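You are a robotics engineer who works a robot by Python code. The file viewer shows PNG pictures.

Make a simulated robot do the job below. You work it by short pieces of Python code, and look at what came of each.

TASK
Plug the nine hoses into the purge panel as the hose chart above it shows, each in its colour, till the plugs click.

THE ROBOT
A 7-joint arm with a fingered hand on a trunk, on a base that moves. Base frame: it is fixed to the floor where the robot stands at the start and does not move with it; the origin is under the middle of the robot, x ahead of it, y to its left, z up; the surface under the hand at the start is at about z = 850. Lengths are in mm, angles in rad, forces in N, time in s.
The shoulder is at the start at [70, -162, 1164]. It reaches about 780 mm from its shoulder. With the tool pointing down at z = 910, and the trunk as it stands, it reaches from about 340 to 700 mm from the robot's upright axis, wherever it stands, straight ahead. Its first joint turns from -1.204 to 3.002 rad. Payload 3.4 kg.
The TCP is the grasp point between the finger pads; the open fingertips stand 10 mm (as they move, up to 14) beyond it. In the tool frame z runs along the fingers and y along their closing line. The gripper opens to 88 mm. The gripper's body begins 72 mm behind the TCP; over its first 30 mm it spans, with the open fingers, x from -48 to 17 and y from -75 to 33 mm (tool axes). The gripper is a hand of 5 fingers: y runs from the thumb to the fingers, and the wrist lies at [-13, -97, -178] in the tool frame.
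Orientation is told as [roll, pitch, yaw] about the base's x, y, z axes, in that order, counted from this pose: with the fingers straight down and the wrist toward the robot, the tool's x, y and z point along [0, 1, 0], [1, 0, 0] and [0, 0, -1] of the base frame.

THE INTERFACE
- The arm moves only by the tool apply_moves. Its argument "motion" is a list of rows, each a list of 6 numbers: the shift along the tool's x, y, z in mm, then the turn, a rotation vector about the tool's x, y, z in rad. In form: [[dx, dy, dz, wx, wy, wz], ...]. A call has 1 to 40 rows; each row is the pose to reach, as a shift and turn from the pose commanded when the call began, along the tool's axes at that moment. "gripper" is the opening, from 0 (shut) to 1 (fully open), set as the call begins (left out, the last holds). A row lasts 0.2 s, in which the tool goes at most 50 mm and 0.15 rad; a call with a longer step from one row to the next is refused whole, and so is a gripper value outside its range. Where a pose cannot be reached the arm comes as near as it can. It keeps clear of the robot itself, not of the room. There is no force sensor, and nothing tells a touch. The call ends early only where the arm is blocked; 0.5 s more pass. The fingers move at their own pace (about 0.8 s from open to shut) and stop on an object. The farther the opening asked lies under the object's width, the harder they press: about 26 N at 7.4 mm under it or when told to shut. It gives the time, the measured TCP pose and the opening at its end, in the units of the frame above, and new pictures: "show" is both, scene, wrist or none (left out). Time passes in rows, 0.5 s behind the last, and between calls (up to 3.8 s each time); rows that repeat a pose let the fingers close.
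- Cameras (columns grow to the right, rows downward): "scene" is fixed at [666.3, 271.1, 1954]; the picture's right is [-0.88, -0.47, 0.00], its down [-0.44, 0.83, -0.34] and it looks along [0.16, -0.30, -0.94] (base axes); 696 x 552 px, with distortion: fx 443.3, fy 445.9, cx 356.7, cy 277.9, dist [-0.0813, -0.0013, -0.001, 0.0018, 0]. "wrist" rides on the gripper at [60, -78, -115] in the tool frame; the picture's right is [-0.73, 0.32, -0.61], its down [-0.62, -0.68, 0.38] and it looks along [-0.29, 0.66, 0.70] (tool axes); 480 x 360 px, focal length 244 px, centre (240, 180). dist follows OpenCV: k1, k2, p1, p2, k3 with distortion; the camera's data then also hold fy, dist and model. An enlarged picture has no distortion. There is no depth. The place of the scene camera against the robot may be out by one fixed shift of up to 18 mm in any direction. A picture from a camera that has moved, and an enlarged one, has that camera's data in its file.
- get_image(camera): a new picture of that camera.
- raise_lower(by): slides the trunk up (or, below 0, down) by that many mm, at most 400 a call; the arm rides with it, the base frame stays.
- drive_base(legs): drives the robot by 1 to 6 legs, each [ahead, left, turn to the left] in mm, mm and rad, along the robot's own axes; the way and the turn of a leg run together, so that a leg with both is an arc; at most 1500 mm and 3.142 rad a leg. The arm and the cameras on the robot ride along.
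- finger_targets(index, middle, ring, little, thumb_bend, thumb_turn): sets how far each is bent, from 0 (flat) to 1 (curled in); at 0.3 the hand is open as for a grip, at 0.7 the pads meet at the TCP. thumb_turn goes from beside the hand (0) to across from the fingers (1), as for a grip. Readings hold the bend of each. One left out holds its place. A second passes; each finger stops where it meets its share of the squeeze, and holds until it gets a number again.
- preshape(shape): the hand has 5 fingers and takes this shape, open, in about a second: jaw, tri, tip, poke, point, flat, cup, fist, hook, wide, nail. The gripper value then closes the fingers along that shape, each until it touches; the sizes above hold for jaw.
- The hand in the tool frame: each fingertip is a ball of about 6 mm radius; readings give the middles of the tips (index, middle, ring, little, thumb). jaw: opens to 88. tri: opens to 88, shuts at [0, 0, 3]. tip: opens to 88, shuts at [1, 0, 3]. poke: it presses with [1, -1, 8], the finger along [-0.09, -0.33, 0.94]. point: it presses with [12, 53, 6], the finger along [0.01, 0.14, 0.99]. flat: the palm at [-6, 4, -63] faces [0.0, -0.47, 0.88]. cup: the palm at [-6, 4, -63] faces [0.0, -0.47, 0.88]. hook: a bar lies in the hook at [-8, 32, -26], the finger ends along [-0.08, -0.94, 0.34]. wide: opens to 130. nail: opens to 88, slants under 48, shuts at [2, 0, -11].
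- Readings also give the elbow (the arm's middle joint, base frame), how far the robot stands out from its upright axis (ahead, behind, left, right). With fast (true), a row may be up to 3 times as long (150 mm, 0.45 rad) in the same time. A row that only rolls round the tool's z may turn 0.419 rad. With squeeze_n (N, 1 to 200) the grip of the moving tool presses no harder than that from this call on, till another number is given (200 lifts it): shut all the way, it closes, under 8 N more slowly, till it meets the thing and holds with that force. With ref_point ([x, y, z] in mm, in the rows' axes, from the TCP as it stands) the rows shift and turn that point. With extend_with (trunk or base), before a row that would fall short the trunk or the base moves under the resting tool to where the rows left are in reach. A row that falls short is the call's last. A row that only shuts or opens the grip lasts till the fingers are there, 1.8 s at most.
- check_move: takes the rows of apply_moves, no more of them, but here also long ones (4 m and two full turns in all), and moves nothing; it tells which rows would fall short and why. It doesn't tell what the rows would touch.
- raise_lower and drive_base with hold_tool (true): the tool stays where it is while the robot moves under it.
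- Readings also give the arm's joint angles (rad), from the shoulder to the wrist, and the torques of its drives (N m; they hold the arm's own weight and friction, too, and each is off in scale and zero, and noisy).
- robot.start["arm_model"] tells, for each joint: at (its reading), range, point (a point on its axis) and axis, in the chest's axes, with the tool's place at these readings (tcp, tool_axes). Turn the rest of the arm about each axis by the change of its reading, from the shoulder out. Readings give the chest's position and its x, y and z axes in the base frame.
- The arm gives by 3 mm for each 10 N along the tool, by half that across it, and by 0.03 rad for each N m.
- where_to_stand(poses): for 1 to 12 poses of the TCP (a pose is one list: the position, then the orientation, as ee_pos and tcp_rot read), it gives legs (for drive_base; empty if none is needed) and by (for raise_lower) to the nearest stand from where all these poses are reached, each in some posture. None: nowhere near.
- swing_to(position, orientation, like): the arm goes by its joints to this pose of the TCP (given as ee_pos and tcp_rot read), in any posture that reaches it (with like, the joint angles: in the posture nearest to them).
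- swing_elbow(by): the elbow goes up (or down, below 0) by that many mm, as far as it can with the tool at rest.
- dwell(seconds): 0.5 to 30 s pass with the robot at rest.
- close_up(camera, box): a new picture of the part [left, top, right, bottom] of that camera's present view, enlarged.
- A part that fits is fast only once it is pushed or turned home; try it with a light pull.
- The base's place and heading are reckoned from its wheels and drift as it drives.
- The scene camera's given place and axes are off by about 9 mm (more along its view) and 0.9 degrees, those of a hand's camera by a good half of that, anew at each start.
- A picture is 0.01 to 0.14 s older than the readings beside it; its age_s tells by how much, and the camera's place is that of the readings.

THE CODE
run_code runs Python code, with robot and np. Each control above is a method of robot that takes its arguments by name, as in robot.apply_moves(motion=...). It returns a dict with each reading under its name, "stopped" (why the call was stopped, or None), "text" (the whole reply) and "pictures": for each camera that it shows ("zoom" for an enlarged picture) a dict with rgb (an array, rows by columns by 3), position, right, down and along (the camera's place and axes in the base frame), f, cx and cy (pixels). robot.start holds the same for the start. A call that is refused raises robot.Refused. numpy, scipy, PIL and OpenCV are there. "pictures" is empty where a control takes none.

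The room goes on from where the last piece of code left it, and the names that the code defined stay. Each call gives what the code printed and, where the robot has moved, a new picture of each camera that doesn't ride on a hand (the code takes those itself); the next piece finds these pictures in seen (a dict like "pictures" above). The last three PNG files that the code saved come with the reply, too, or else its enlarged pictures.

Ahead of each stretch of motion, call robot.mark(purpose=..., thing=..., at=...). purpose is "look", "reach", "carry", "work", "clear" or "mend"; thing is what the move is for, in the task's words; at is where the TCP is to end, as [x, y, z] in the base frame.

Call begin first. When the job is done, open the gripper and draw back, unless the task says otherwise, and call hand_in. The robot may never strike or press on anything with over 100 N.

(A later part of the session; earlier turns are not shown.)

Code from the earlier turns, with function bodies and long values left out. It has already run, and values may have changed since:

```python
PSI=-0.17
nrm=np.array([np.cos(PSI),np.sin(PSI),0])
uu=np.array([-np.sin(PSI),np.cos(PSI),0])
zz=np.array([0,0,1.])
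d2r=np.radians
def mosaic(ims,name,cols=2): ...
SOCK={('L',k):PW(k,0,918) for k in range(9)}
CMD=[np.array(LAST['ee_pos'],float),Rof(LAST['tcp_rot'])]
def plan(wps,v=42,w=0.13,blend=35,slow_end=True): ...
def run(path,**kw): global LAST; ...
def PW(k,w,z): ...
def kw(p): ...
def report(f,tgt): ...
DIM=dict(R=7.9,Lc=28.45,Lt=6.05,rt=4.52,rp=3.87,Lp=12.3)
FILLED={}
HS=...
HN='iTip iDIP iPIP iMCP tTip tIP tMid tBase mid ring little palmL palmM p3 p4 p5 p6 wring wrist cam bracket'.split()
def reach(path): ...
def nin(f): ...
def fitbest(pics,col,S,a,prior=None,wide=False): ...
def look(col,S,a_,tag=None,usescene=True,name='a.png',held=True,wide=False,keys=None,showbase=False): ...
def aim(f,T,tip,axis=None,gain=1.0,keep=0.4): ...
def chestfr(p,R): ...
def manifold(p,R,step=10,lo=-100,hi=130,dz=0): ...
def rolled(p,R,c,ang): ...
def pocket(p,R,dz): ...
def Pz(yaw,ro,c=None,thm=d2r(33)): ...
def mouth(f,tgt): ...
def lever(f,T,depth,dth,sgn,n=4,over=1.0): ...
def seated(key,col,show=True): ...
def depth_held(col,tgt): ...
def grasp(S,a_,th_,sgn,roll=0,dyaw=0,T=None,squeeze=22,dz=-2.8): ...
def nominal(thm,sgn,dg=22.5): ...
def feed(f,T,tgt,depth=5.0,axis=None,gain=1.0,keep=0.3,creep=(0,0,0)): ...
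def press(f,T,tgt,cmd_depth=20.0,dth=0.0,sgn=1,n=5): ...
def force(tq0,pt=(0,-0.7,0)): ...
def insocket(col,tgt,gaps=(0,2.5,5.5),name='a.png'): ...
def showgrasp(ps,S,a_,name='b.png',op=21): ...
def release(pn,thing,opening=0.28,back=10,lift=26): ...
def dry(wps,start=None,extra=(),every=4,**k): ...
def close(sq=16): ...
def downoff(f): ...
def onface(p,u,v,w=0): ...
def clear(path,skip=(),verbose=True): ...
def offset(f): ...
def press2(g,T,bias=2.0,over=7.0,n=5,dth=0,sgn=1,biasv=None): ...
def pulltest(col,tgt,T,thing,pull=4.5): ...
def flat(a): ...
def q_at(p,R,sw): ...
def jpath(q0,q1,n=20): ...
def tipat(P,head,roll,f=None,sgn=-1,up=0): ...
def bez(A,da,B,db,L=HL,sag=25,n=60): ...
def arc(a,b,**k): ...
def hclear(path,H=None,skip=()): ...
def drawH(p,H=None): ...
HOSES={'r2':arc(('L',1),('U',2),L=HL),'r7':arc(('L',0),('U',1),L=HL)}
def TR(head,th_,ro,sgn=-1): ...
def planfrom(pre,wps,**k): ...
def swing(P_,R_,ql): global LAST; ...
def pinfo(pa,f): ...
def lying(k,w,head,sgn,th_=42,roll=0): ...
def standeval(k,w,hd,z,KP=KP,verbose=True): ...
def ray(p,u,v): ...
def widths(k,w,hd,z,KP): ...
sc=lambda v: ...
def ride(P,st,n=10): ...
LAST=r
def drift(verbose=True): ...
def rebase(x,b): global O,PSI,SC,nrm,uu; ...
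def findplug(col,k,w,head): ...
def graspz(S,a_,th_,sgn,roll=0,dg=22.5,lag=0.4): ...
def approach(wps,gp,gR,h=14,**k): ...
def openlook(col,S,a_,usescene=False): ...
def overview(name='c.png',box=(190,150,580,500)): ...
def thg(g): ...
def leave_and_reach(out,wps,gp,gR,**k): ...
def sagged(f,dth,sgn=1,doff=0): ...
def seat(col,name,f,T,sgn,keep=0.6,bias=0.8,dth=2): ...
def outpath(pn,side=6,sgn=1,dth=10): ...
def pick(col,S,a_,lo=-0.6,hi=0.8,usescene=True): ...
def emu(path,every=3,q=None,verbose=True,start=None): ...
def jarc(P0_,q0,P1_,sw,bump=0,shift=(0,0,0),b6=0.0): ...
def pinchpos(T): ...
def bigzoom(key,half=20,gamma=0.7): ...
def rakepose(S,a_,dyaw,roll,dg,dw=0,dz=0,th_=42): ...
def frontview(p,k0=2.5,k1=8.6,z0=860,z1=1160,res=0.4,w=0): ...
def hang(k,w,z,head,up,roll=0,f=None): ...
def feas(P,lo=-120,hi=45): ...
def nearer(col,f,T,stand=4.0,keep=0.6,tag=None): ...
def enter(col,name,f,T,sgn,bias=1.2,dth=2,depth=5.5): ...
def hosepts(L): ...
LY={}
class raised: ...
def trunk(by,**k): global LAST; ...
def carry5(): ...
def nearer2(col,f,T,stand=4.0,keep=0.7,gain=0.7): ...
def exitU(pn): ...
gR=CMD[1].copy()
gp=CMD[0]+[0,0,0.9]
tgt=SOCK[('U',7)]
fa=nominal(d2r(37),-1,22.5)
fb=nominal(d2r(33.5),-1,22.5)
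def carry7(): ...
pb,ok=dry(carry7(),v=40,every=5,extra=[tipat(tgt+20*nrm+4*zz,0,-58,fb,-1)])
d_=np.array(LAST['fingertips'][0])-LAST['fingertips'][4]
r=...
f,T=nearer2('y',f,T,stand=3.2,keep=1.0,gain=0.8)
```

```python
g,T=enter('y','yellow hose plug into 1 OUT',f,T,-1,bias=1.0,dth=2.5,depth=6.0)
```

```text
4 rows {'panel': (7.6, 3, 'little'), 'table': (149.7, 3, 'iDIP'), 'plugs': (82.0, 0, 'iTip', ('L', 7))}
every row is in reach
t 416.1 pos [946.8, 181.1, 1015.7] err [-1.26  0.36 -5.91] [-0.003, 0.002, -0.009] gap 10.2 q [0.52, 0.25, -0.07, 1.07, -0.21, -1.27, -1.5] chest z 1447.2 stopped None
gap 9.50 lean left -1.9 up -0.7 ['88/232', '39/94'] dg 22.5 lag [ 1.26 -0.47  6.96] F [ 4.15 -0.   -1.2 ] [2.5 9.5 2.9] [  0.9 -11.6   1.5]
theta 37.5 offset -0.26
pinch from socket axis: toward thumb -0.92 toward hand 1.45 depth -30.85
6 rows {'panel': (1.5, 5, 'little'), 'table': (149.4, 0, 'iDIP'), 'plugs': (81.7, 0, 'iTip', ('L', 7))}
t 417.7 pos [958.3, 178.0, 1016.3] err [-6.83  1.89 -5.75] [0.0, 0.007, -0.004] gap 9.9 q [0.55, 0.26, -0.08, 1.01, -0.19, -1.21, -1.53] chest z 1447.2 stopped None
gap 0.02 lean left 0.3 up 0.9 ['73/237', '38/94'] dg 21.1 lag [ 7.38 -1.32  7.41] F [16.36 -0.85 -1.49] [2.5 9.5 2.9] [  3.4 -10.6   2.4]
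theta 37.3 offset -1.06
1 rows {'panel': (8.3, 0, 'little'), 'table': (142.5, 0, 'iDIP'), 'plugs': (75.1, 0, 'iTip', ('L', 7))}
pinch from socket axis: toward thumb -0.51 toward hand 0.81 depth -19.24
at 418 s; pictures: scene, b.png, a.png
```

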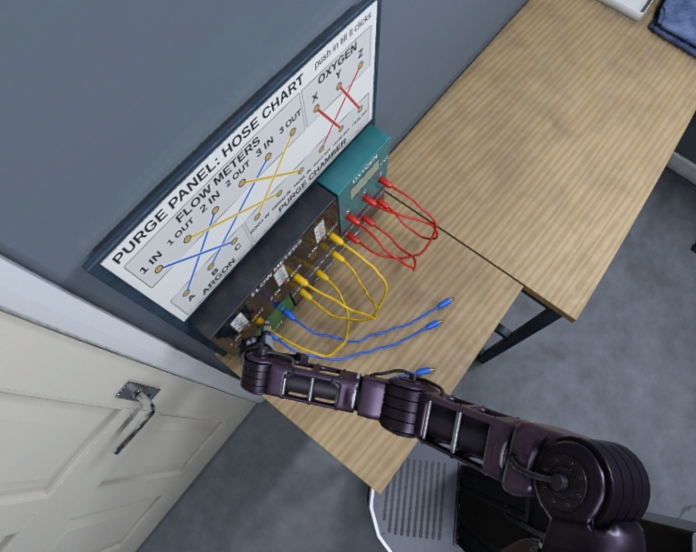

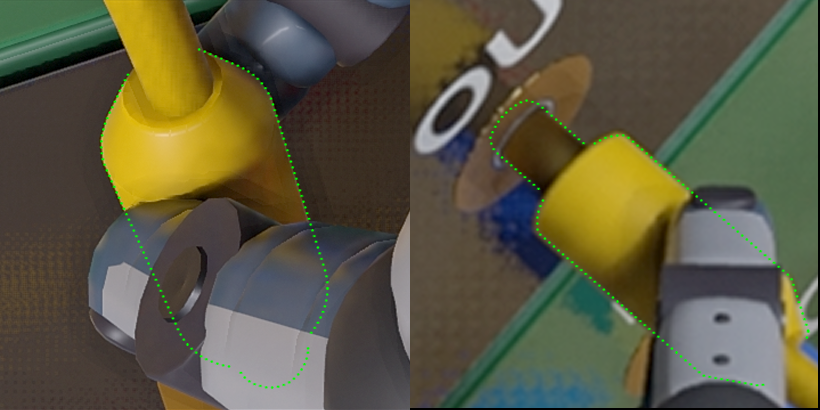

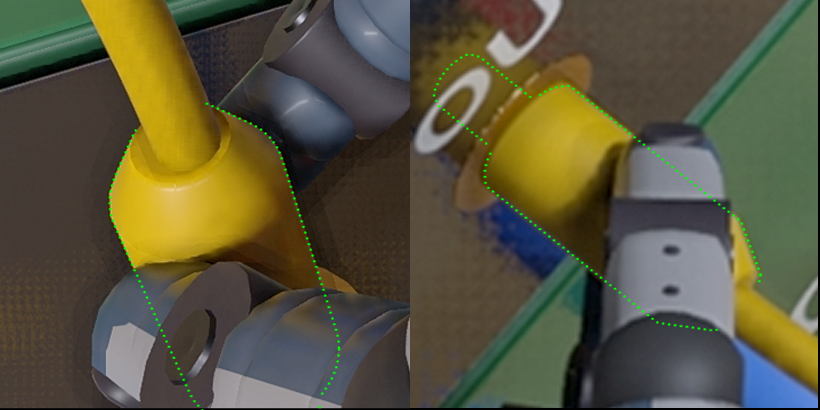

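```python
pn,g=pulltest('y',tgt,(T[0]+7.0*zz-0.6*uu,T[1]),'yellow plug in 1 OUT',pull=5.0)
mosaic([bigzoom(('U',7),14),bigzoom(('U',5),14)],'b.png');seated(('U',7),'y');
```

```text
t 418.4 pos [954.3, 178.5, 1016.7] err [ 3.22 -0.77 -4.94] [0.001, -0.0, -0.003] gap 9.7 q [0.5, 0.26, -0.08, 1.1, -0.19, -1.24, -1.52] chest z 1447.4 stopped None
gap -0.15 lean left 1.0 up -1.2 ['65/222', '35/94'] dg 22.7 lag [-3.8   0.72  6.79] F [-8.94 -0.2   2.51] [ 0.9 10.3  2.9] [  0.1 -11.2   1.5]
('U', 7) y shoulder gap -0.48 yaw 0.6 ['39/94']
at 418 s; pictures: scene, a.png, b.png
```

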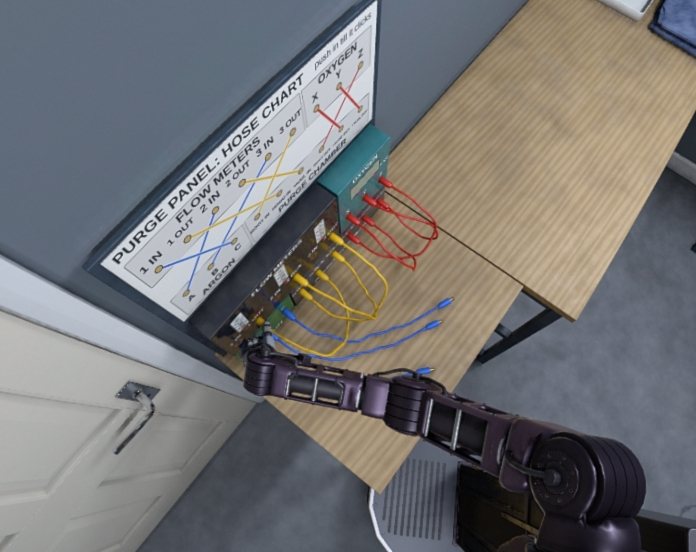

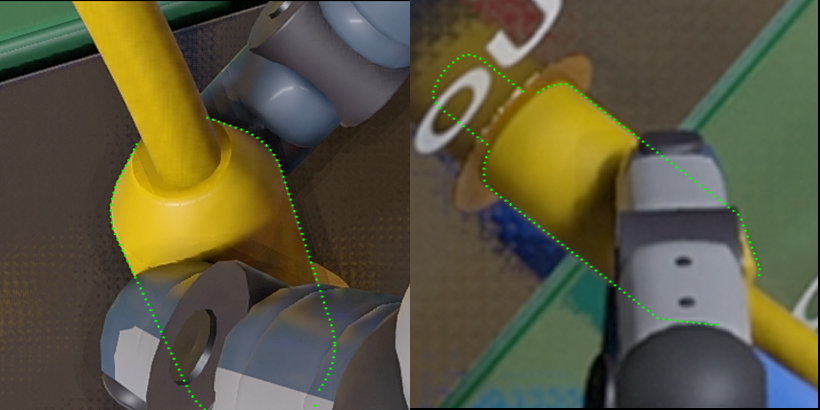

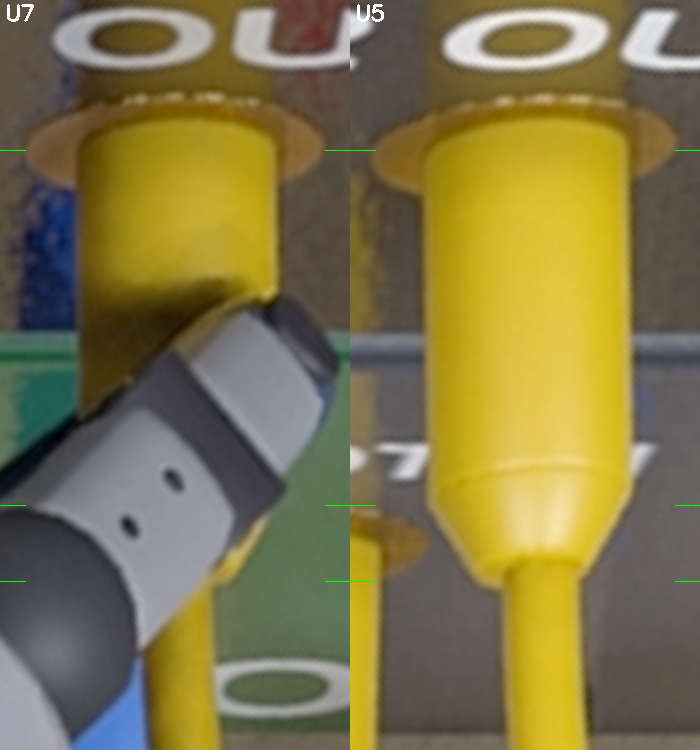

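```python
FILLED[('U',7)]='y'
HOSES['y6']=hosepts([(4,34,909),(4.2,80,895),(4.8,125,878),(5.6,160,880),(6.3,172,915),(6.8,130,980),(7,75,1008),(7,34,1014)])
b0=np.array(LAST['chest position']);hd0=np.degrees(LAST['robot x, y, heading'][2]-PSI)
fU=nominal(d2r(35),-1)
for k_ in (4,6,8):
    for ro in (-30,-36,-42,-48):
        P=tipat(SOCK[('U',k_)]+DIM['Lp']*nrm+4*nrm,0,ro,fU,-1);w=clear([P],verbose=False)
        C=P[0]+HS[:,:3]@P[1].T
        dd={t_:round(float(np.min(np.linalg.norm(C[:,None]-HOSES[t_][None],axis=2).min(1)-HS[:,3]-3)),1) for t_ in('tube3','tube5','tube7','y5','y6','F')}
        print('U',k_,ro,feas(P,-150,90),w['panel'][0],w['plugs'][0],w['plugs'][2:],{a:b for a,b in dd.items() if b<30})
K3={}
for n_ in ('b3','b1'): K3[n_]=graspz(LY[n_][1],LY[n_][2],42,-1,lag=1.0)
for th_,ro in ((42,0),(42,15),(46,0),(46,15),(38,15)): K3['b9_%d_%d'%(th_,ro)]=graspz(LY['b9'][1],LY['b9'][2],th_,-1,roll=ro,lag=1.0)
for k_ in (4,6,8): K3['U%d'%k_]=tipat(SOCK[('U',k_)]+(DIM['Lp']+4)*nrm,0,-40,fU,-1)
print(list(K3))
for z_ in (1400,1420,1435,1452):print(z_,widths(*kw(b0),hd0,z_,K3))
for st in ((9,695,30),(9.6,695,30),(10.2,695,30),(9.6,695,45),(10.2,695,45)):
  for z_ in (1400,1425,1450):print(st,z_,widths(*st,z_,K3))
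```

```text
U 4 -30 -142..47 5.2 8.9 ('iPIP', ('U', 5)) {'tube3': 15.3, 'tube5': 27.1, 'y5': 13.0}
U 4 -36 -141..48 5.2 6.6 ('iPIP', ('U', 5)) {'tube3': 16.8, 'tube5': 21.9, 'y5': 10.7}
U 4 -42 -140..49 5.2 5.5 ('iPIP', ('U', 5)) {'tube3': 18.7, 'tube5': 17.7, 'y5': 9.5}
U 4 -48 -140..49 5.2 5.6 ('iPIP', ('U', 5)) {'tube3': 21.1, 'tube5': 14.3, 'y5': 7.1}
U 6 -30 -148..41 5.2 8.9 ('iPIP', ('U', 7)) {'tube5': 15.3, 'tube7': 27.1, 'y6': 12.3}
U 6 -36 -148..41 5.2 6.6 ('iPIP', ('U', 7)) {'tube5': 16.8, 'tube7': 21.9, 'y6': 9.9}
U 6 -42 -148..41 5.2 5.5 ('iPIP', ('U', 7)) {'tube5': 18.7, 'tube7': 17.7, 'y6': 8.7}
U 6 -48 -148..41 5.2 5.6 ('iPIP', ('U', 7)) {'tube5': 21.1, 'tube7': 14.3, 'y6': 6.6}
U 8 -30 -148..41 5.2 32.9 ('tTip', ('U', 7)) {'tube7': 15.3}
U 8 -36 -149..40 5.2 34.3 ('tTip', ('U', 7)) {'tube7': 16.8}
U 8 -42 -149..40 5.2 35.8 ('tTip', ('U', 7)) {'tube7': 18.7}
U 8 -48 -140..49 6.1 37.4 ('tTip', ('U', 7)) {'tube7': 21.1}
['b3', 'b1', 'b9_42_0', 'b9_42_15', 'b9_46_0', 'b9_46_15', 'b9_38_15', 'U4', 'U6', 'U8']
1400 [50, 140, 0, 0, 0, 0, 0, 110, 110, 100]
1420 [60, 140, 0, 0, 0, 0, 0, 140, 130, 140]
1435 [70, 140, 0, 0, 0, 0, 0, 140, 140, 140]
1452 [90, 140, 0, 0, 0, 0, 0, 140, 140, 140]
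(9, 695, 30) 1400 [140, 140, 20, 20, 10, 10, 20, 130, 110, 110]
(9, 695, 30) 1425 [140, 140, 20, 20, 10, 10, 30, 140, 140, 140]
(9, 695, 30) 1450 [140, 140, 30, 30, 20, 10, 30, 140, 140, 140]
(9.6, 695, 30) 1400 [140, 140, 30, 30, 20, 30, 50, 140, 120, 110]
(9.6, 695, 30) 1425 [140, 140, 40, 40, 30, 30, 40, 140, 140, 140]
(9.6, 695, 30) 1450 [140, 0, 50, 40, 40, 40, 60, 0, 140, 140]
(10.2, 695, 30) 1400 [140, 140, 40, 60, 40, 40, 60, 140, 120, 110]
(10.2, 695, 30) 1425 [140, 0, 60, 60, 50, 50, 60, 0, 140, 140]
(10.2, 695, 30) 1450 [140, -1, 80, 70, 60, 60, 80, -1, 140, 140]
(9.6, 695, 45) 1400 [140, 140, 50, 60, 40, 40, 60, 140, 110, 90]
(9.6, 695, 45) 1425 [140, 140, 60, 60, 50, 50, 70, 140, 130, 120]
(9.6, 695, 45) 1450 [140, 0, 80, 70, 70, 50, 70, 0, 140, 140]
(10.2, 695, 45) 1400 [140, 140, 70, 70, 60, 70, 80, 0, 110, 90]
(10.2, 695, 45) 1425 [140, 0, 90, 80, 80, 70, 90, 0, 140, 120]
(10.2, 695, 45) 1450 [0, -1, 140, 90, 100, 80, 100, -1, 140, 140]
at 418 s; pictures: none, as the robot has not moved
```

```python
for n_,(k_,w_,h_) in dict(b1=(1.5,305,-113),b3=(2.55,314,-118)).items():
    S,a_,ps=findplug('b',k_,w_,h_);LY[n_]=('b',S,a_)
def plugclear(path,names):
    for n_ in names:
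        _,S_,a2=LY[n_];best=(1e9,)
        for i,(p,R) in enumerate(path):
            C=p+HS[:,:3]@R.T
            for t0,t1,r_ in((-30,-3,7.9),(0,9,3.9),(-130,-34,3)):
                t=np.clip((C-S_)@a2,t0,t1);d=np.linalg.norm(C-S_-np.outer(t,a2),axis=1)-r_-HS[:,3];j=d.argmin()
                if d[j]<best[0]:best=(round(float(d[j]),1),i,HN[j],r_)
        print(n_,best)
_,S,a_=LY['b1'];gp,gR=graspz(S,a_,42,-1,dg=23.0,lag=0.0);plugclear([(gp,gR)],['b3']);showgrasp(ps,S,a_)
out=exitU(pn)
hov=(gp+[0,0,33],gR)
wps=[tipat(PW(6.8,110,1085),-18,-48,fb,-1,up=30),tipat(PW(5.2,215,1055),-52,-27,fb,-1,up=40),tipat(PW(2.9,290,965),-88,-8,fb,-1,up=18),hov]
path=planfrom(out,wps,v=48,w=0.14);clear(path[3:],skip=[('U',7)]);hclear(path[4:]);reach(path+[(gp,gR)]);emu(path,2)
```

```text
b S [ 616.84 -124.92  856.7 ] kw [  1.49 304.88] head -113.0 [-0.54 -0.84 -0.  ] ['80/80']
b S [619.44 -57.63 856.7 ] kw [  2.54 313.81] head -117.8 [-0.61 -0.79 -0.  ] ['83/84']
b3 (8.4, 0, 'tIP', 3.9)
20 rows {'panel': (34.8, 0, 'little'), 'table': (46.6, 19, 'iDIP'), 'plugs': (101.4, 0, 'iDIP', ('L', 8))}
hoses {'r2': (58.7, 18, 'iPIP'), 'r7': (101.7, 18, 'palmL'), 'r4': (75.2, 18, 'iPIP'), 'F': (57.9, 15, 'iMCP'), 'tube3': (232.6, 7, 'iTip'), 'tube5': (115.9, 0, 'tTip'), 'tube7': (37.3, 0, 'tTip'), 'b1': (28.5, 18, 'tTip'), 'b3': (64.9, 16, 'tTip'), 'b9': (76.1, 18, 'cam'), 'y5': (75.8, 12, 'iDIP'), 'y6': (37.5, 2, 'iTip')}
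every row is in reach
  row 2 [ 0.49  0.27 -0.07  1.13 -0.19 -1.26 -1.54] err 0.0 swivel -72
  row 4 [ 0.45  0.2  -0.03  1.27 -0.26 -1.36 -1.57] err 0.0 swivel -77
  row 6 [ 0.39  0.03  0.14  1.43 -0.45 -1.37 -1.67] err 0.0 swivel -92
  row 8 [ 0.21 -0.04  0.14  1.64 -0.62 -1.26 -1.45] err 0.0 swivel -94
  row 10 [ 0.06 -0.11  0.14  1.76 -0.84 -1.12 -1.17] err 0.0 swivel -99
  row 12 [-0.1  -0.16  0.19  1.82 -1.05 -1.01 -0.82] err 0.0 swivel -102
  row 14 [-0.22 -0.2   0.26  1.84 -1.2  -0.96 -0.45] err 0.0 swivel -104
  row 16 [-0.27 -0.19  0.4   1.84 -1.08 -0.92 -0.26] err 0.0 swivel -97
  row 18 [-0.3  -0.16  0.55  1.81 -0.88 -0.88 -0.13] err 0.0 swivel -86
  row 20 [-0.27 -0.1   0.72  1.65 -0.79 -0.81  0.06] err 0.0 swivel -77
  row 22 [-0.18 -0.01  0.86  1.41 -0.8  -0.74  0.27] err 0.0 swivel -75
  row 23 [-0.16  0.02  0.89  1.35 -0.8  -0.72  0.31] err 0.0 swivel -74
  least margin 0.02
at 418 s; pictures: scene, b.png
```

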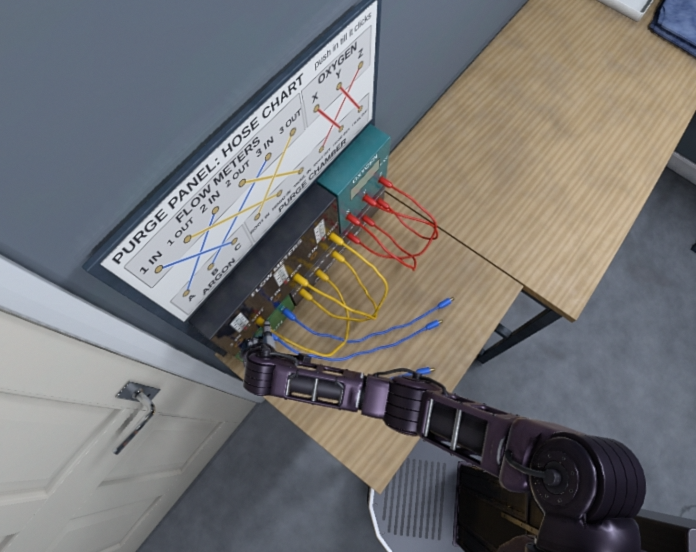

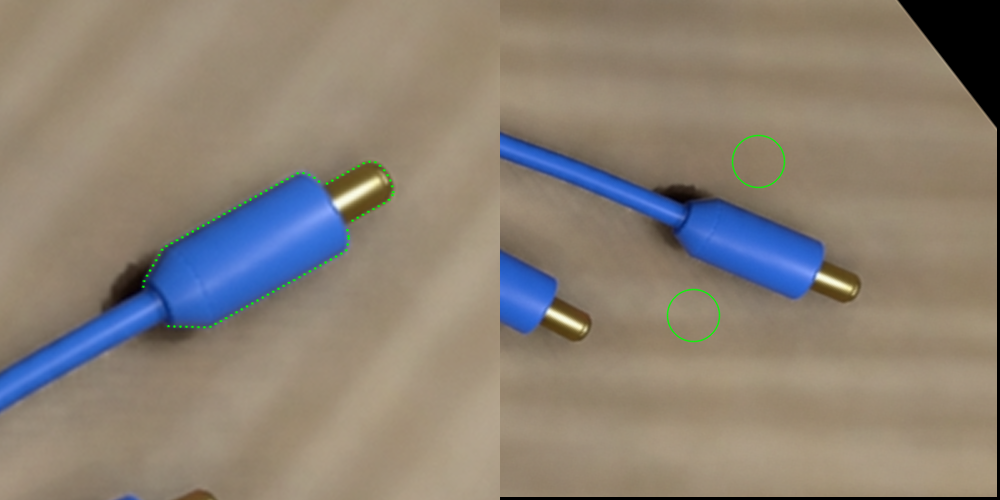

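```python
robot.mark(purpose='clear',thing='yellow plug in 1 OUT',at=out[-1][0].round().tolist())
run(path[:2],gripper=0.27)
robot.mark(purpose='reach',thing='loose plug of the blue hose from ARGON C',at=gp.round().tolist())
r=run(path[2:])
f,T=openlook('b',S,a_,False)
overview('c.png')
mosaic([bigzoom(('U',7),14),bigzoom(('U',5),14)],'b.png');seated(('U',7),'y');
```

```text
t 419.3 pos [951.4, 178.5, 1016.8] err [-0.66 -0.6  -4.84] [0.0, 0.002, -0.005] gap 25.0 q [0.5, 0.26, -0.08, 1.1, -0.19, -1.24, -1.52] chest z 1447.4 stopped None
t 424.8 pos [633.4, -103.9, 886.6] err [ 2.9   0.54 -6.88] [0.001, 0.0, 0.004] gap 23.3 q [-0.33, 0.26, 0.47, 1.3, -0.67, -0.95, 0.7] chest z 1447.9 stopped None
sockets 0 d [ 0.5  -0.02 -0.3  -0.04  0.58 -0.11] rms 0.00 T-CMD [ 2.77  0.26 -8.18] [-0.0, -0.0, 0.003]
S [ 616.2  -124.01  857.27] ['136/221'] R 7.90 | tool a [-0.74  0.    0.67] theta 42.2 dg 23.8 tips beyond axis -26.3 gap 23.3 sd [0.15 0.52 0.22 0.43 0.32]
open offset -25.14 side -3.7
('U', 7) y shoulder gap -0.56 yaw 0.8 ['69/94']
at 425 s; pictures: scene, a.png, c.png, b.png
```

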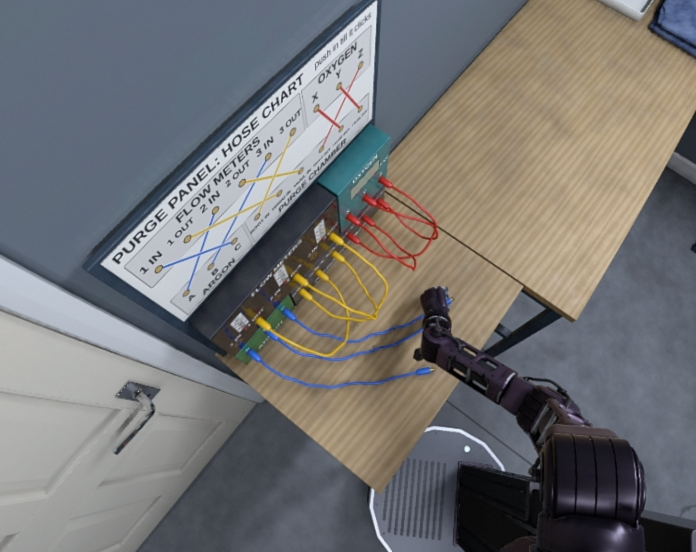

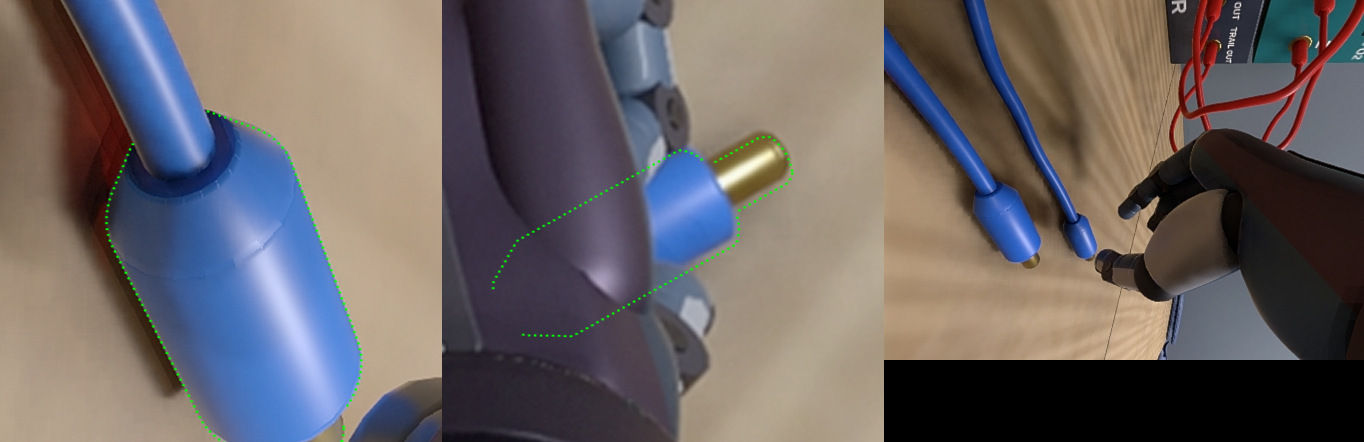

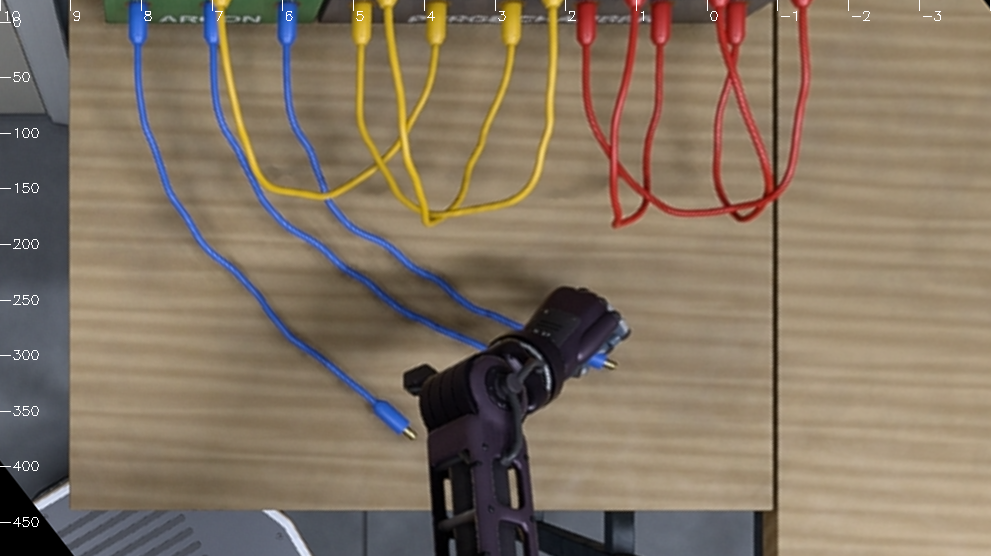

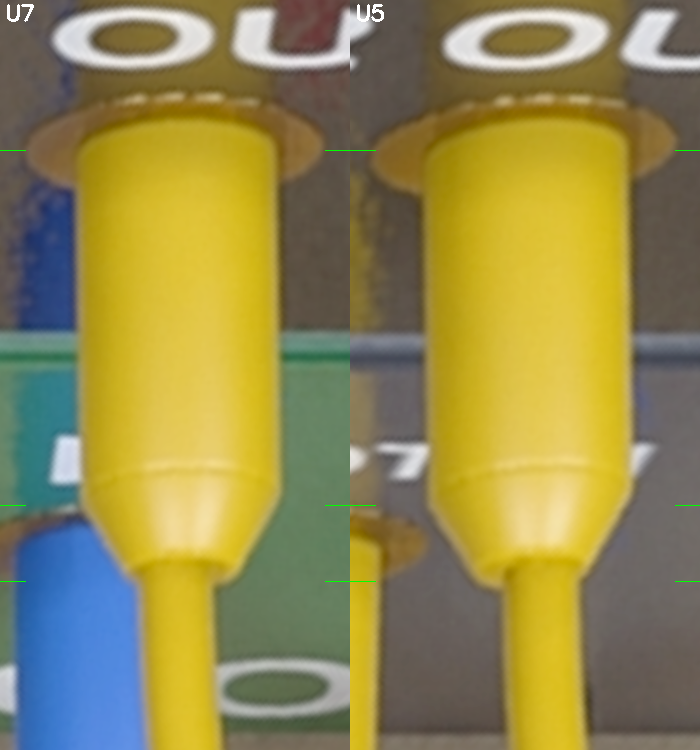

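```python
CMD[0]=CMD[0]-[0,0,5.5]   # bookkeeping only: rows are relative
S=f['S'];a_=flat(f['a'])
dsp=(S-23.6*a_-[0,0,0.4])-(T[0]+T[1]@np.array([0.9,-0.5,3.0]));print(dsp)
gp=CMD[0]+dsp;gR=CMD[1].copy()
path=[(gp+[0,0,15],gR),(gp+[0,0,6],gR),(gp+[0,0,1.5],gR),(gp,gR)];clear(path)
if reach(path):
    run(path)
    f,T,ok=pick('b',S,a_,-0.35,0.75,False);print(ok)
```

```text
[ -3.2    0.9  -25.61]
4 rows {'panel': (244.1, 3, 'iMCP'), 'table': (15.5, 3, 'iDIP'), 'plugs': (192.8, 2, 'iMCP', ('L', 2))}
every row is in reach
t 425.8 pos [627.8, -103.0, 862.1] err [ 0.49  0.54 -0.27] [0.001, 0.0, 0.004] gap 23.3 q [-0.29, 0.26, 0.45, 1.17, -0.74, -0.87, 0.79] chest z 1447.9 stopped None
sockets 0 d [-0.25  0.26 -0.1  -0.33 -0.3   0.05] rms 0.00 T-CMD [1.16 0.33 0.06] [-0.0, 0.003, 0.004]
S [ 617.11 -123.92  858.61] ['140/220'] R 7.90 | tool a [-0.74 -0.    0.67] theta 42.2 dg 21.4 tips beyond axis -2.2 gap 23.3 sd [0.22 0.52 0.15 0.61 0.33]
open offset -0.96 side 1.6
False
at 426 s; pictures: scene, a.png
```

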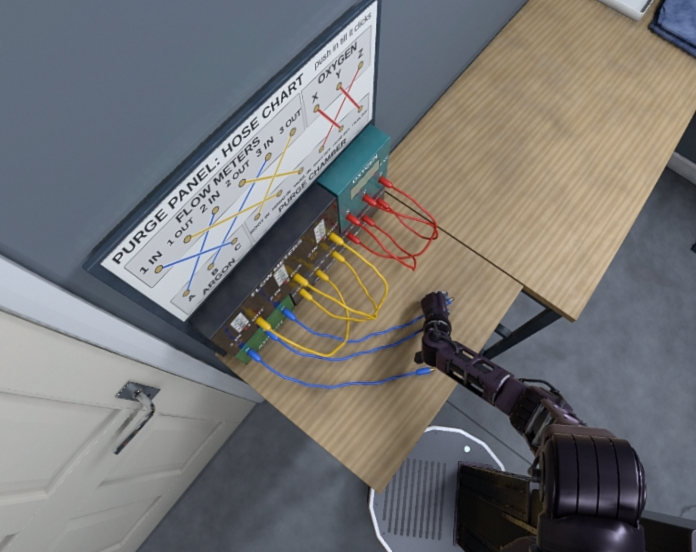

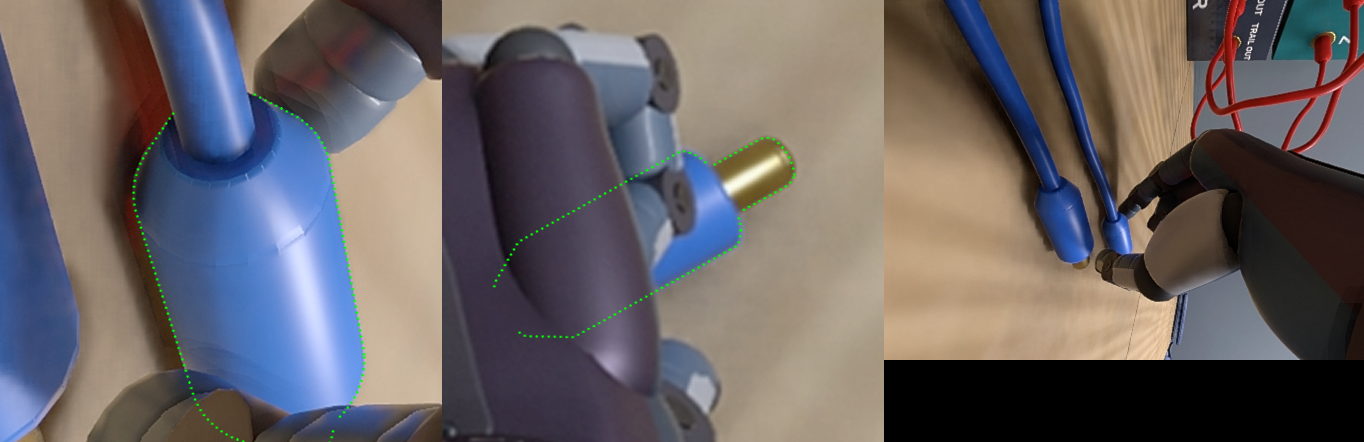

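```python
gp=CMD[0]-1.3*a_-[0,0,1.15]+1.8*gR[:,1]
run([(gp,gR)])
f,T,ok=pick('b',f['S'],a_,-0.45,0.75,False);print(ok)
```

```text
t 426.4 pos [630.1, -102.8, 861.4] err [0.58 0.62 0.18] [0.001, 0.0, 0.004] gap 23.3 q [-0.29, 0.26, 0.45, 1.16, -0.74, -0.87, 0.79] chest z 1447.9 stopped None
sockets 0 d [ 0.07 -0.18 -0.03  0.21  0.09 -0.01] rms 0.00 T-CMD [0.21 0.51 0.07] [-0.001, -0.0, 0.004]
S [ 617.08 -123.2   858.09] ['136/220'] R 7.90 | tool a [-0.74 -0.    0.67] theta 42.2 dg 21.8 tips beyond axis -1.5 gap 23.3 sd [0.26 0.53 0.16 0.7  0.37]
open offset -0.32 side 0.4
t 428.0 pos [630.2, -102.5, 861.0] err [ 0.68  0.92 -0.22] [0.001, 0.0, 0.004] gap 7.1 q [-0.28, 0.26, 0.45, 1.16, -0.75, -0.87, 0.79] chest z 1447.9 stopped None
[0.8, 8.8, 3.1] [0.1, -12.7, 3.0]
sockets 0 d [ 0.08 -0.18 -0.04  0.21  0.1  -0.02] rms 0.00 T-CMD [ 0.3   0.81 -0.35] [-0.001, 0.0, 0.004]
S [ 614.3  -121.43  858.35] ['87/224'] R 7.90 | tool a [-0.74 -0.03  0.67] theta 42.0 dg 22.5 tips beyond axis 0.0 gap 7.1 sd [0.75 0.73 0.49 1.85 1.08]
offset 0.32250946566254163
True
at 428 s; pictures: scene, a.png
```

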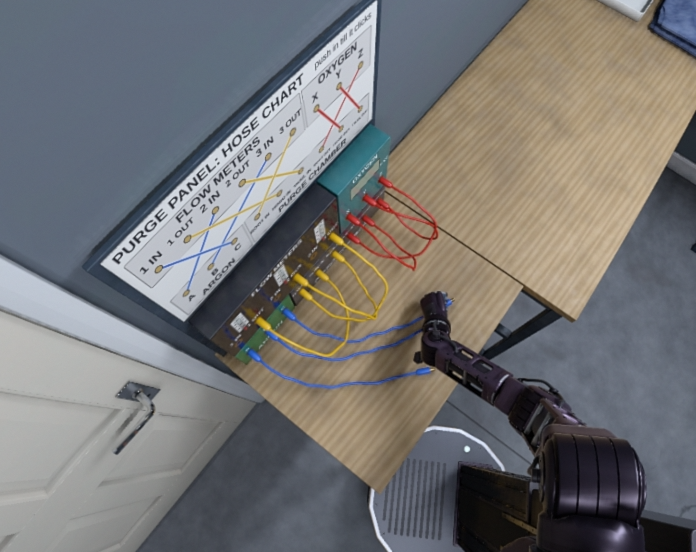

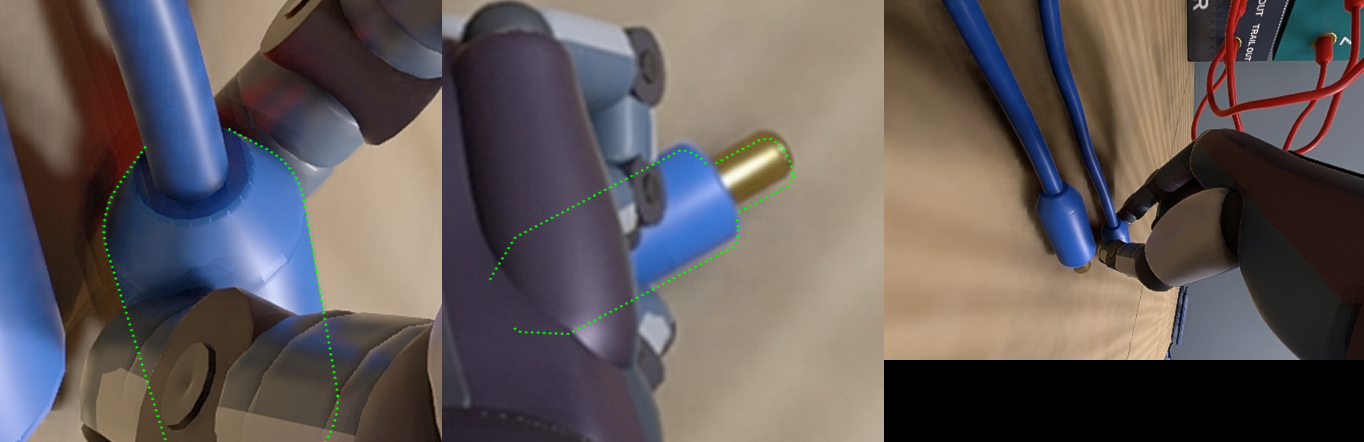

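```python
tgt=SOCK[('U',8)]
fa=nominal(d2r(38),-1,22.5);fb=nominal(d2r(34.5),-1,22.5)
def carry8():
    return [(CMD[0]+[0,0,28]-6*a_,CMD[1]),tipat(PW(2.3,298,975),-100,-5,fa,-1,up=16),tipat(PW(4.3,265,1045),-68,-22,fb,-1,up=36),tipat(PW(6.4,180,1066),-34,-40,fb,-1,up=40),tipat(PW(7.8,65,1040),-8,-54,fb,-1,up=16),tipat(tgt-13*nrm+2*zz,0,-56,fb,-1,up=1)]
pb,ok=dry(carry8(),v=40,every=2,extra=[tipat(tgt+20*nrm+2*zz,0,-56,fb,-1)]);hclear(pb,skip=['b1'])
if ok:
    emu(pb+[tipat(tgt+20*nrm+2*zz,0,-56,fb,-1)],100)
```

```text
20 rows {'panel': (35.6, 19, 'little'), 'table': (32.7, 0, 'iDIP'), 'plugs': (40.2, 19, 'tTip', ('U', 7))}
every row is in reach
  row 2 [-0.36  0.23  0.43  1.45 -0.68 -1.05  0.59] err 0.0 swivel -47
  row 4 [-0.41  0.19  0.33  1.72 -0.76 -1.24  0.33] err 0.0 swivel -54
  row 6 [-0.38  0.13  0.21  1.82 -0.91 -1.3   0.1 ] err 0.0 swivel -66
  row 8 [-0.34  0.07  0.1   1.88 -1.04 -1.32 -0.13] err 0.0 swivel -79
  row 10 [-0.24  0.06 -0.03  1.83 -1.1  -1.32 -0.33] err 0.0 swivel -85
  row 12 [-0.1   0.06 -0.14  1.74 -1.08 -1.3  -0.53] err 0.0 swivel -86
  row 14 [ 0.05  0.07 -0.15  1.65 -0.87 -1.29 -0.8 ] err 0.0 swivel -83
  row 16 [ 0.23  0.08 -0.13  1.49 -0.64 -1.3  -1.06] err 0.0 swivel -82
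  row 18 [ 0.42  0.1  -0.09  1.25 -0.42 -1.31 -1.29] err 0.0 swivel -81
  row 20 [ 0.57  0.12 -0.08  1.03 -0.31 -1.29 -1.42] err 0.0 swivel -80
  least margin 0.09
hoses {'r2': (64.3, 0, 'palmL'), 'r7': (104.2, 0, 'palmL'), 'r4': (80.8, 0, 'palmL'), 'F': (59.1, 2, 'iMCP'), 'tube3': (230.9, 4, 'palmL'), 'tube5': (145.1, 19, 'tTip'), 'tube7': (38.2, 19, 'tTip'), 'b3': (52.8, 0, 'tMid'), 'b9': (61.3, 0, 'cam'), 'y5': (89.2, 5, 'iPIP'), 'y6': (43.3, 14, 'iTip')}
  row 21 [ 0.73  0.14 -0.07  0.74 -0.29 -1.17 -1.43] err 0.0 swivel -80
  least margin 0.09
at 428 s; pictures: scene
```

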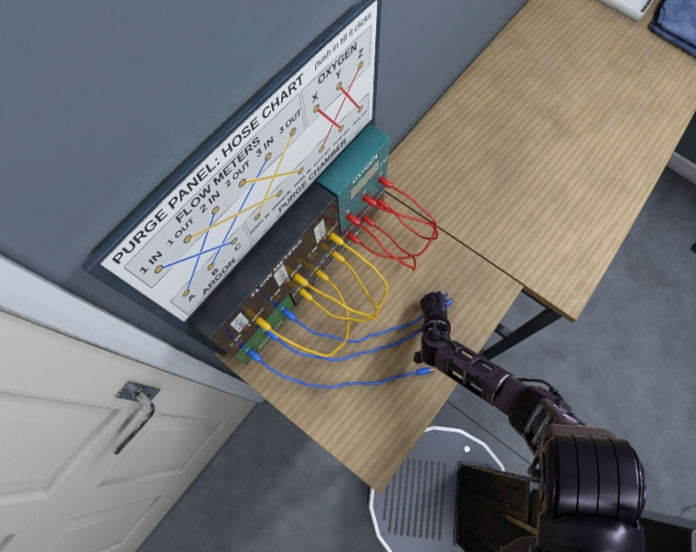

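```python
robot.mark(purpose='carry',thing='blue hose plug to 1 IN',at=pb[-1][0].round().tolist())
r=run(pb);print(r['fingertips'][0],r['fingertips'][4])
TQ0=np.array(LAST['joint torques'])
f,T,fx=look('b',fb,None,showbase=True,wide=True);report(f,tgt);print('offset',offset(f))
overview('c.png');
```

```text
t 433.2 pos [940.5, 245.4, 1016.0] err [0.35 0.21 0.15] [-0.004, 0.001, -0.007] gap 6.5 q [0.56, 0.13, -0.11, 1.03, -0.29, -1.3, -1.4] chest z 1448.5 stopped None
[1.2, 9.5, 3.6] [0.2, -12.3, 2.2]
sockets 1 d [-0.08  0.21 -0.11 -0.04  0.17  0.17] rms 0.00 T-CMD [ 0.39  1.06 -1.09] [-0.001, 0.0, -0.004]
S [ 962.4   236.84 1015.34] ['98/239', '58/98'] R 7.96 | tool a [-0.79 -0.06  0.61] theta 38.0 dg 22.2 tips beyond axis -0.3 gap 6.5 sd [0.47 0.14 1.12 0.27 1.78]
tip from socket: left -3.19 up 1.95 depth -13.80 | axis left -5.0 up 1.8 deg
offset -0.004609817950993061
at 433 s; pictures: scene, a.png, c.png
```

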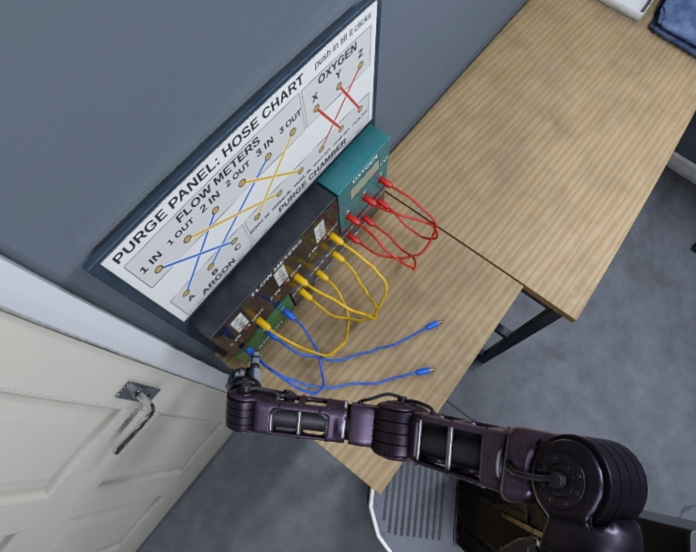

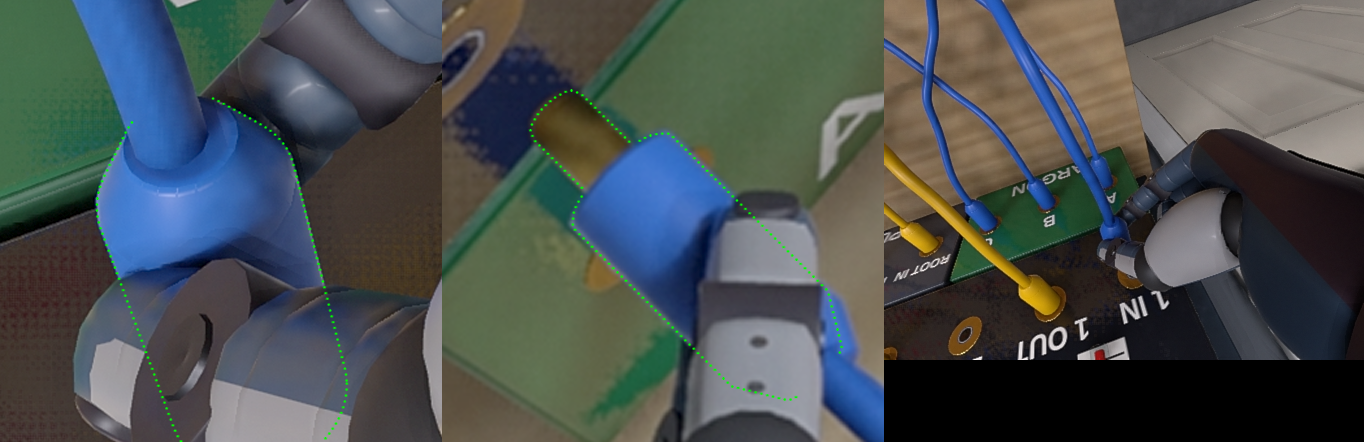

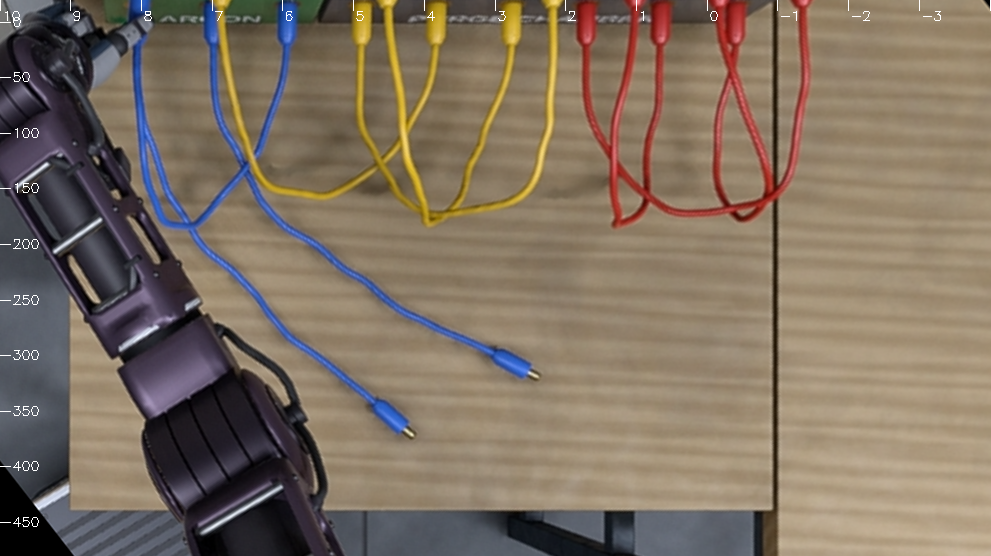

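```python
f,T=nearer2('b',f,T,stand=3.2,keep=1.0,gain=0.9)
```

```text
every row is in reach
t 434.0 pos [951.3, 243.4, 1014.2] err [ 1.05 -0.45 -0.72] [0.0, -0.002, -0.005] gap 6.5 q [0.58, 0.16, -0.11, 1.0, -0.23, -1.27, -1.49] chest z 1448.5 stopped None
sockets 1 d [ 0.14 -0.33  0.17  0.67  0.42  0.72] rms 0.01 T-CMD [ 0.44 -0.79 -1.52] [0.002, -0.0, -0.002]
S [ 973.43  235.95 1012.67] ['94/236', '62/96'] R 7.95 | tool a [-0.79 -0.03  0.61] theta 37.4 dg 22.3 tips beyond axis -0.4 gap 6.5 sd [0.53 0.14 1.23 0.28 1.77]
tip from socket: left -0.93 up -1.27 depth -2.73 | axis left 0.9 up -0.7 deg
offset -0.1635681457399294
at 434 s; pictures: scene, a.png
```

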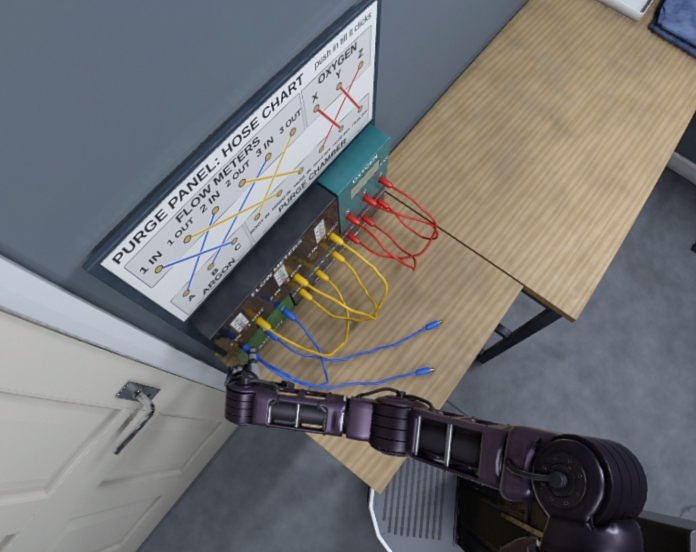

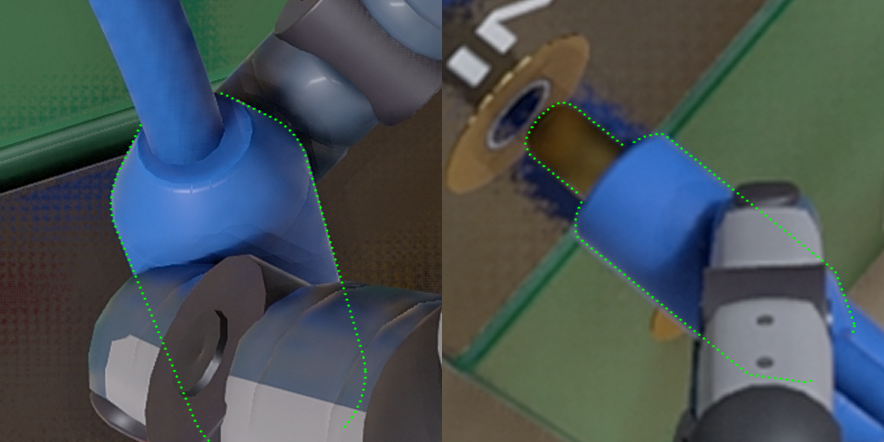

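```python
f['tip']=f['tip']+0.2*zz
g,T=enter('b','blue hose plug into 1 IN',f,T,-1,bias=1.0,dth=2.0,depth=6.0)
```

```text
4 rows {'panel': (10.7, 3, 'tTip'), 'table': (145.1, 0, 'iDIP'), 'plugs': (41.6, 3, 'tTip', ('U', 7))}
every row is in reach
t 435.0 pos [956.9, 243.4, 1015.2] err [-2.11  0.12 -0.79] [0.0, -0.002, -0.005] gap 6.7 q [0.62, 0.16, -0.11, 0.94, -0.22, -1.24, -1.49] chest z 1449.4 stopped None
gap 9.28 lean left 0.7 up -1.3 ['96/235', '36/95'] dg 21.1 lag [1.16 0.49 1.44] F [3.78 0.33 0.08] [1.2 9.5 3.6] [  0.2 -12.3   2.2]
theta 37.8 offset -0.02
pinch from socket axis: toward thumb -0.38 toward hand 0.11 depth -30.49
6 rows {'panel': (2.1, 5, 'tTip'), 'table': (144.6, 0, 'iDIP'), 'plugs': (41.5, 3, 'tTip', ('U', 7))}
t 436.9 pos [969.3, 242.7, 1014.9] err [-6.93  2.59 -1.16] [0.003, 0.006, -0.002] gap 7.4 q [0.66, 0.17, -0.12, 0.87, -0.21, -1.18, -1.52] chest z 1448.1 stopped None
gap 0.20 lean left -0.5 up -0.3 ['106/241', '33/96'] dg 20.1 lag [ 7.89 -1.1   2.21] F [17.4   0.74 -3.7 ] [0.4 8.3 2.7] [  2.8 -12.3   2.5]
theta 40.2 offset -0.56
1 rows {'panel': (9.9, 0, 'tTip'), 'table': (142.9, 0, 'iDIP'), 'plugs': (41.9, 0, 'tTip', ('U', 7))}
pinch from socket axis: toward thumb -1.80 toward hand 0.85 depth -19.60
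at 437 s; pictures: scene, b.png, a.png
```

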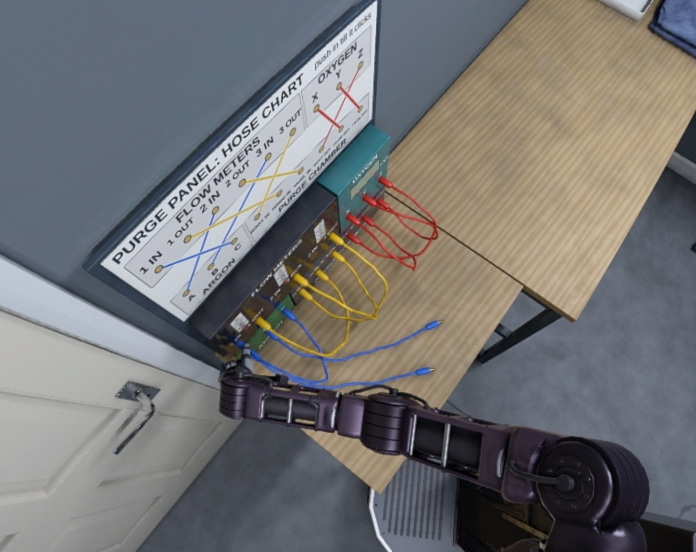

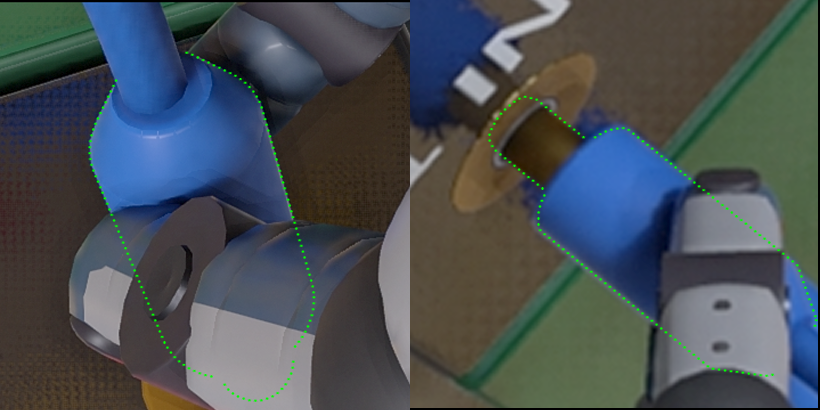

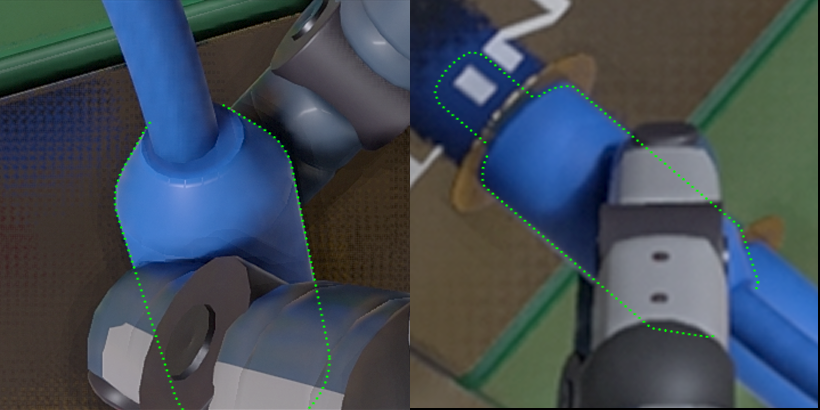

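```python
pn,g=pulltest('b',tgt,(T[0]+2.0*zz-0.3*uu,T[1]),'blue plug in 1 IN',pull=5.0)
mosaic([bigzoom(('U',8),14),bigzoom(('U',7),14)],'b.png');seated(('U',8),'b');
```

```text
t 437.8 pos [965.3, 241.4, 1016.0] err [ 3.6  -2.04  0.15] [0.002, -0.004, 0.002] gap 7.1 q [0.61, 0.17, -0.12, 0.96, -0.21, -1.21, -1.52] chest z 1448.0 stopped None
gap -0.16 lean left 0.3 up -3.1 ['98/221', '39/93'] dg 22.5 lag [-3.81  1.04  1.25] F [-7.17  2.17 -0.44] [0.4 8.3 2.7] [ -1.3 -13.4   1.4]
('U', 8) b shoulder gap -0.55 yaw 0.2 ['39/96']
at 438 s; pictures: scene, a.png, b.png
```

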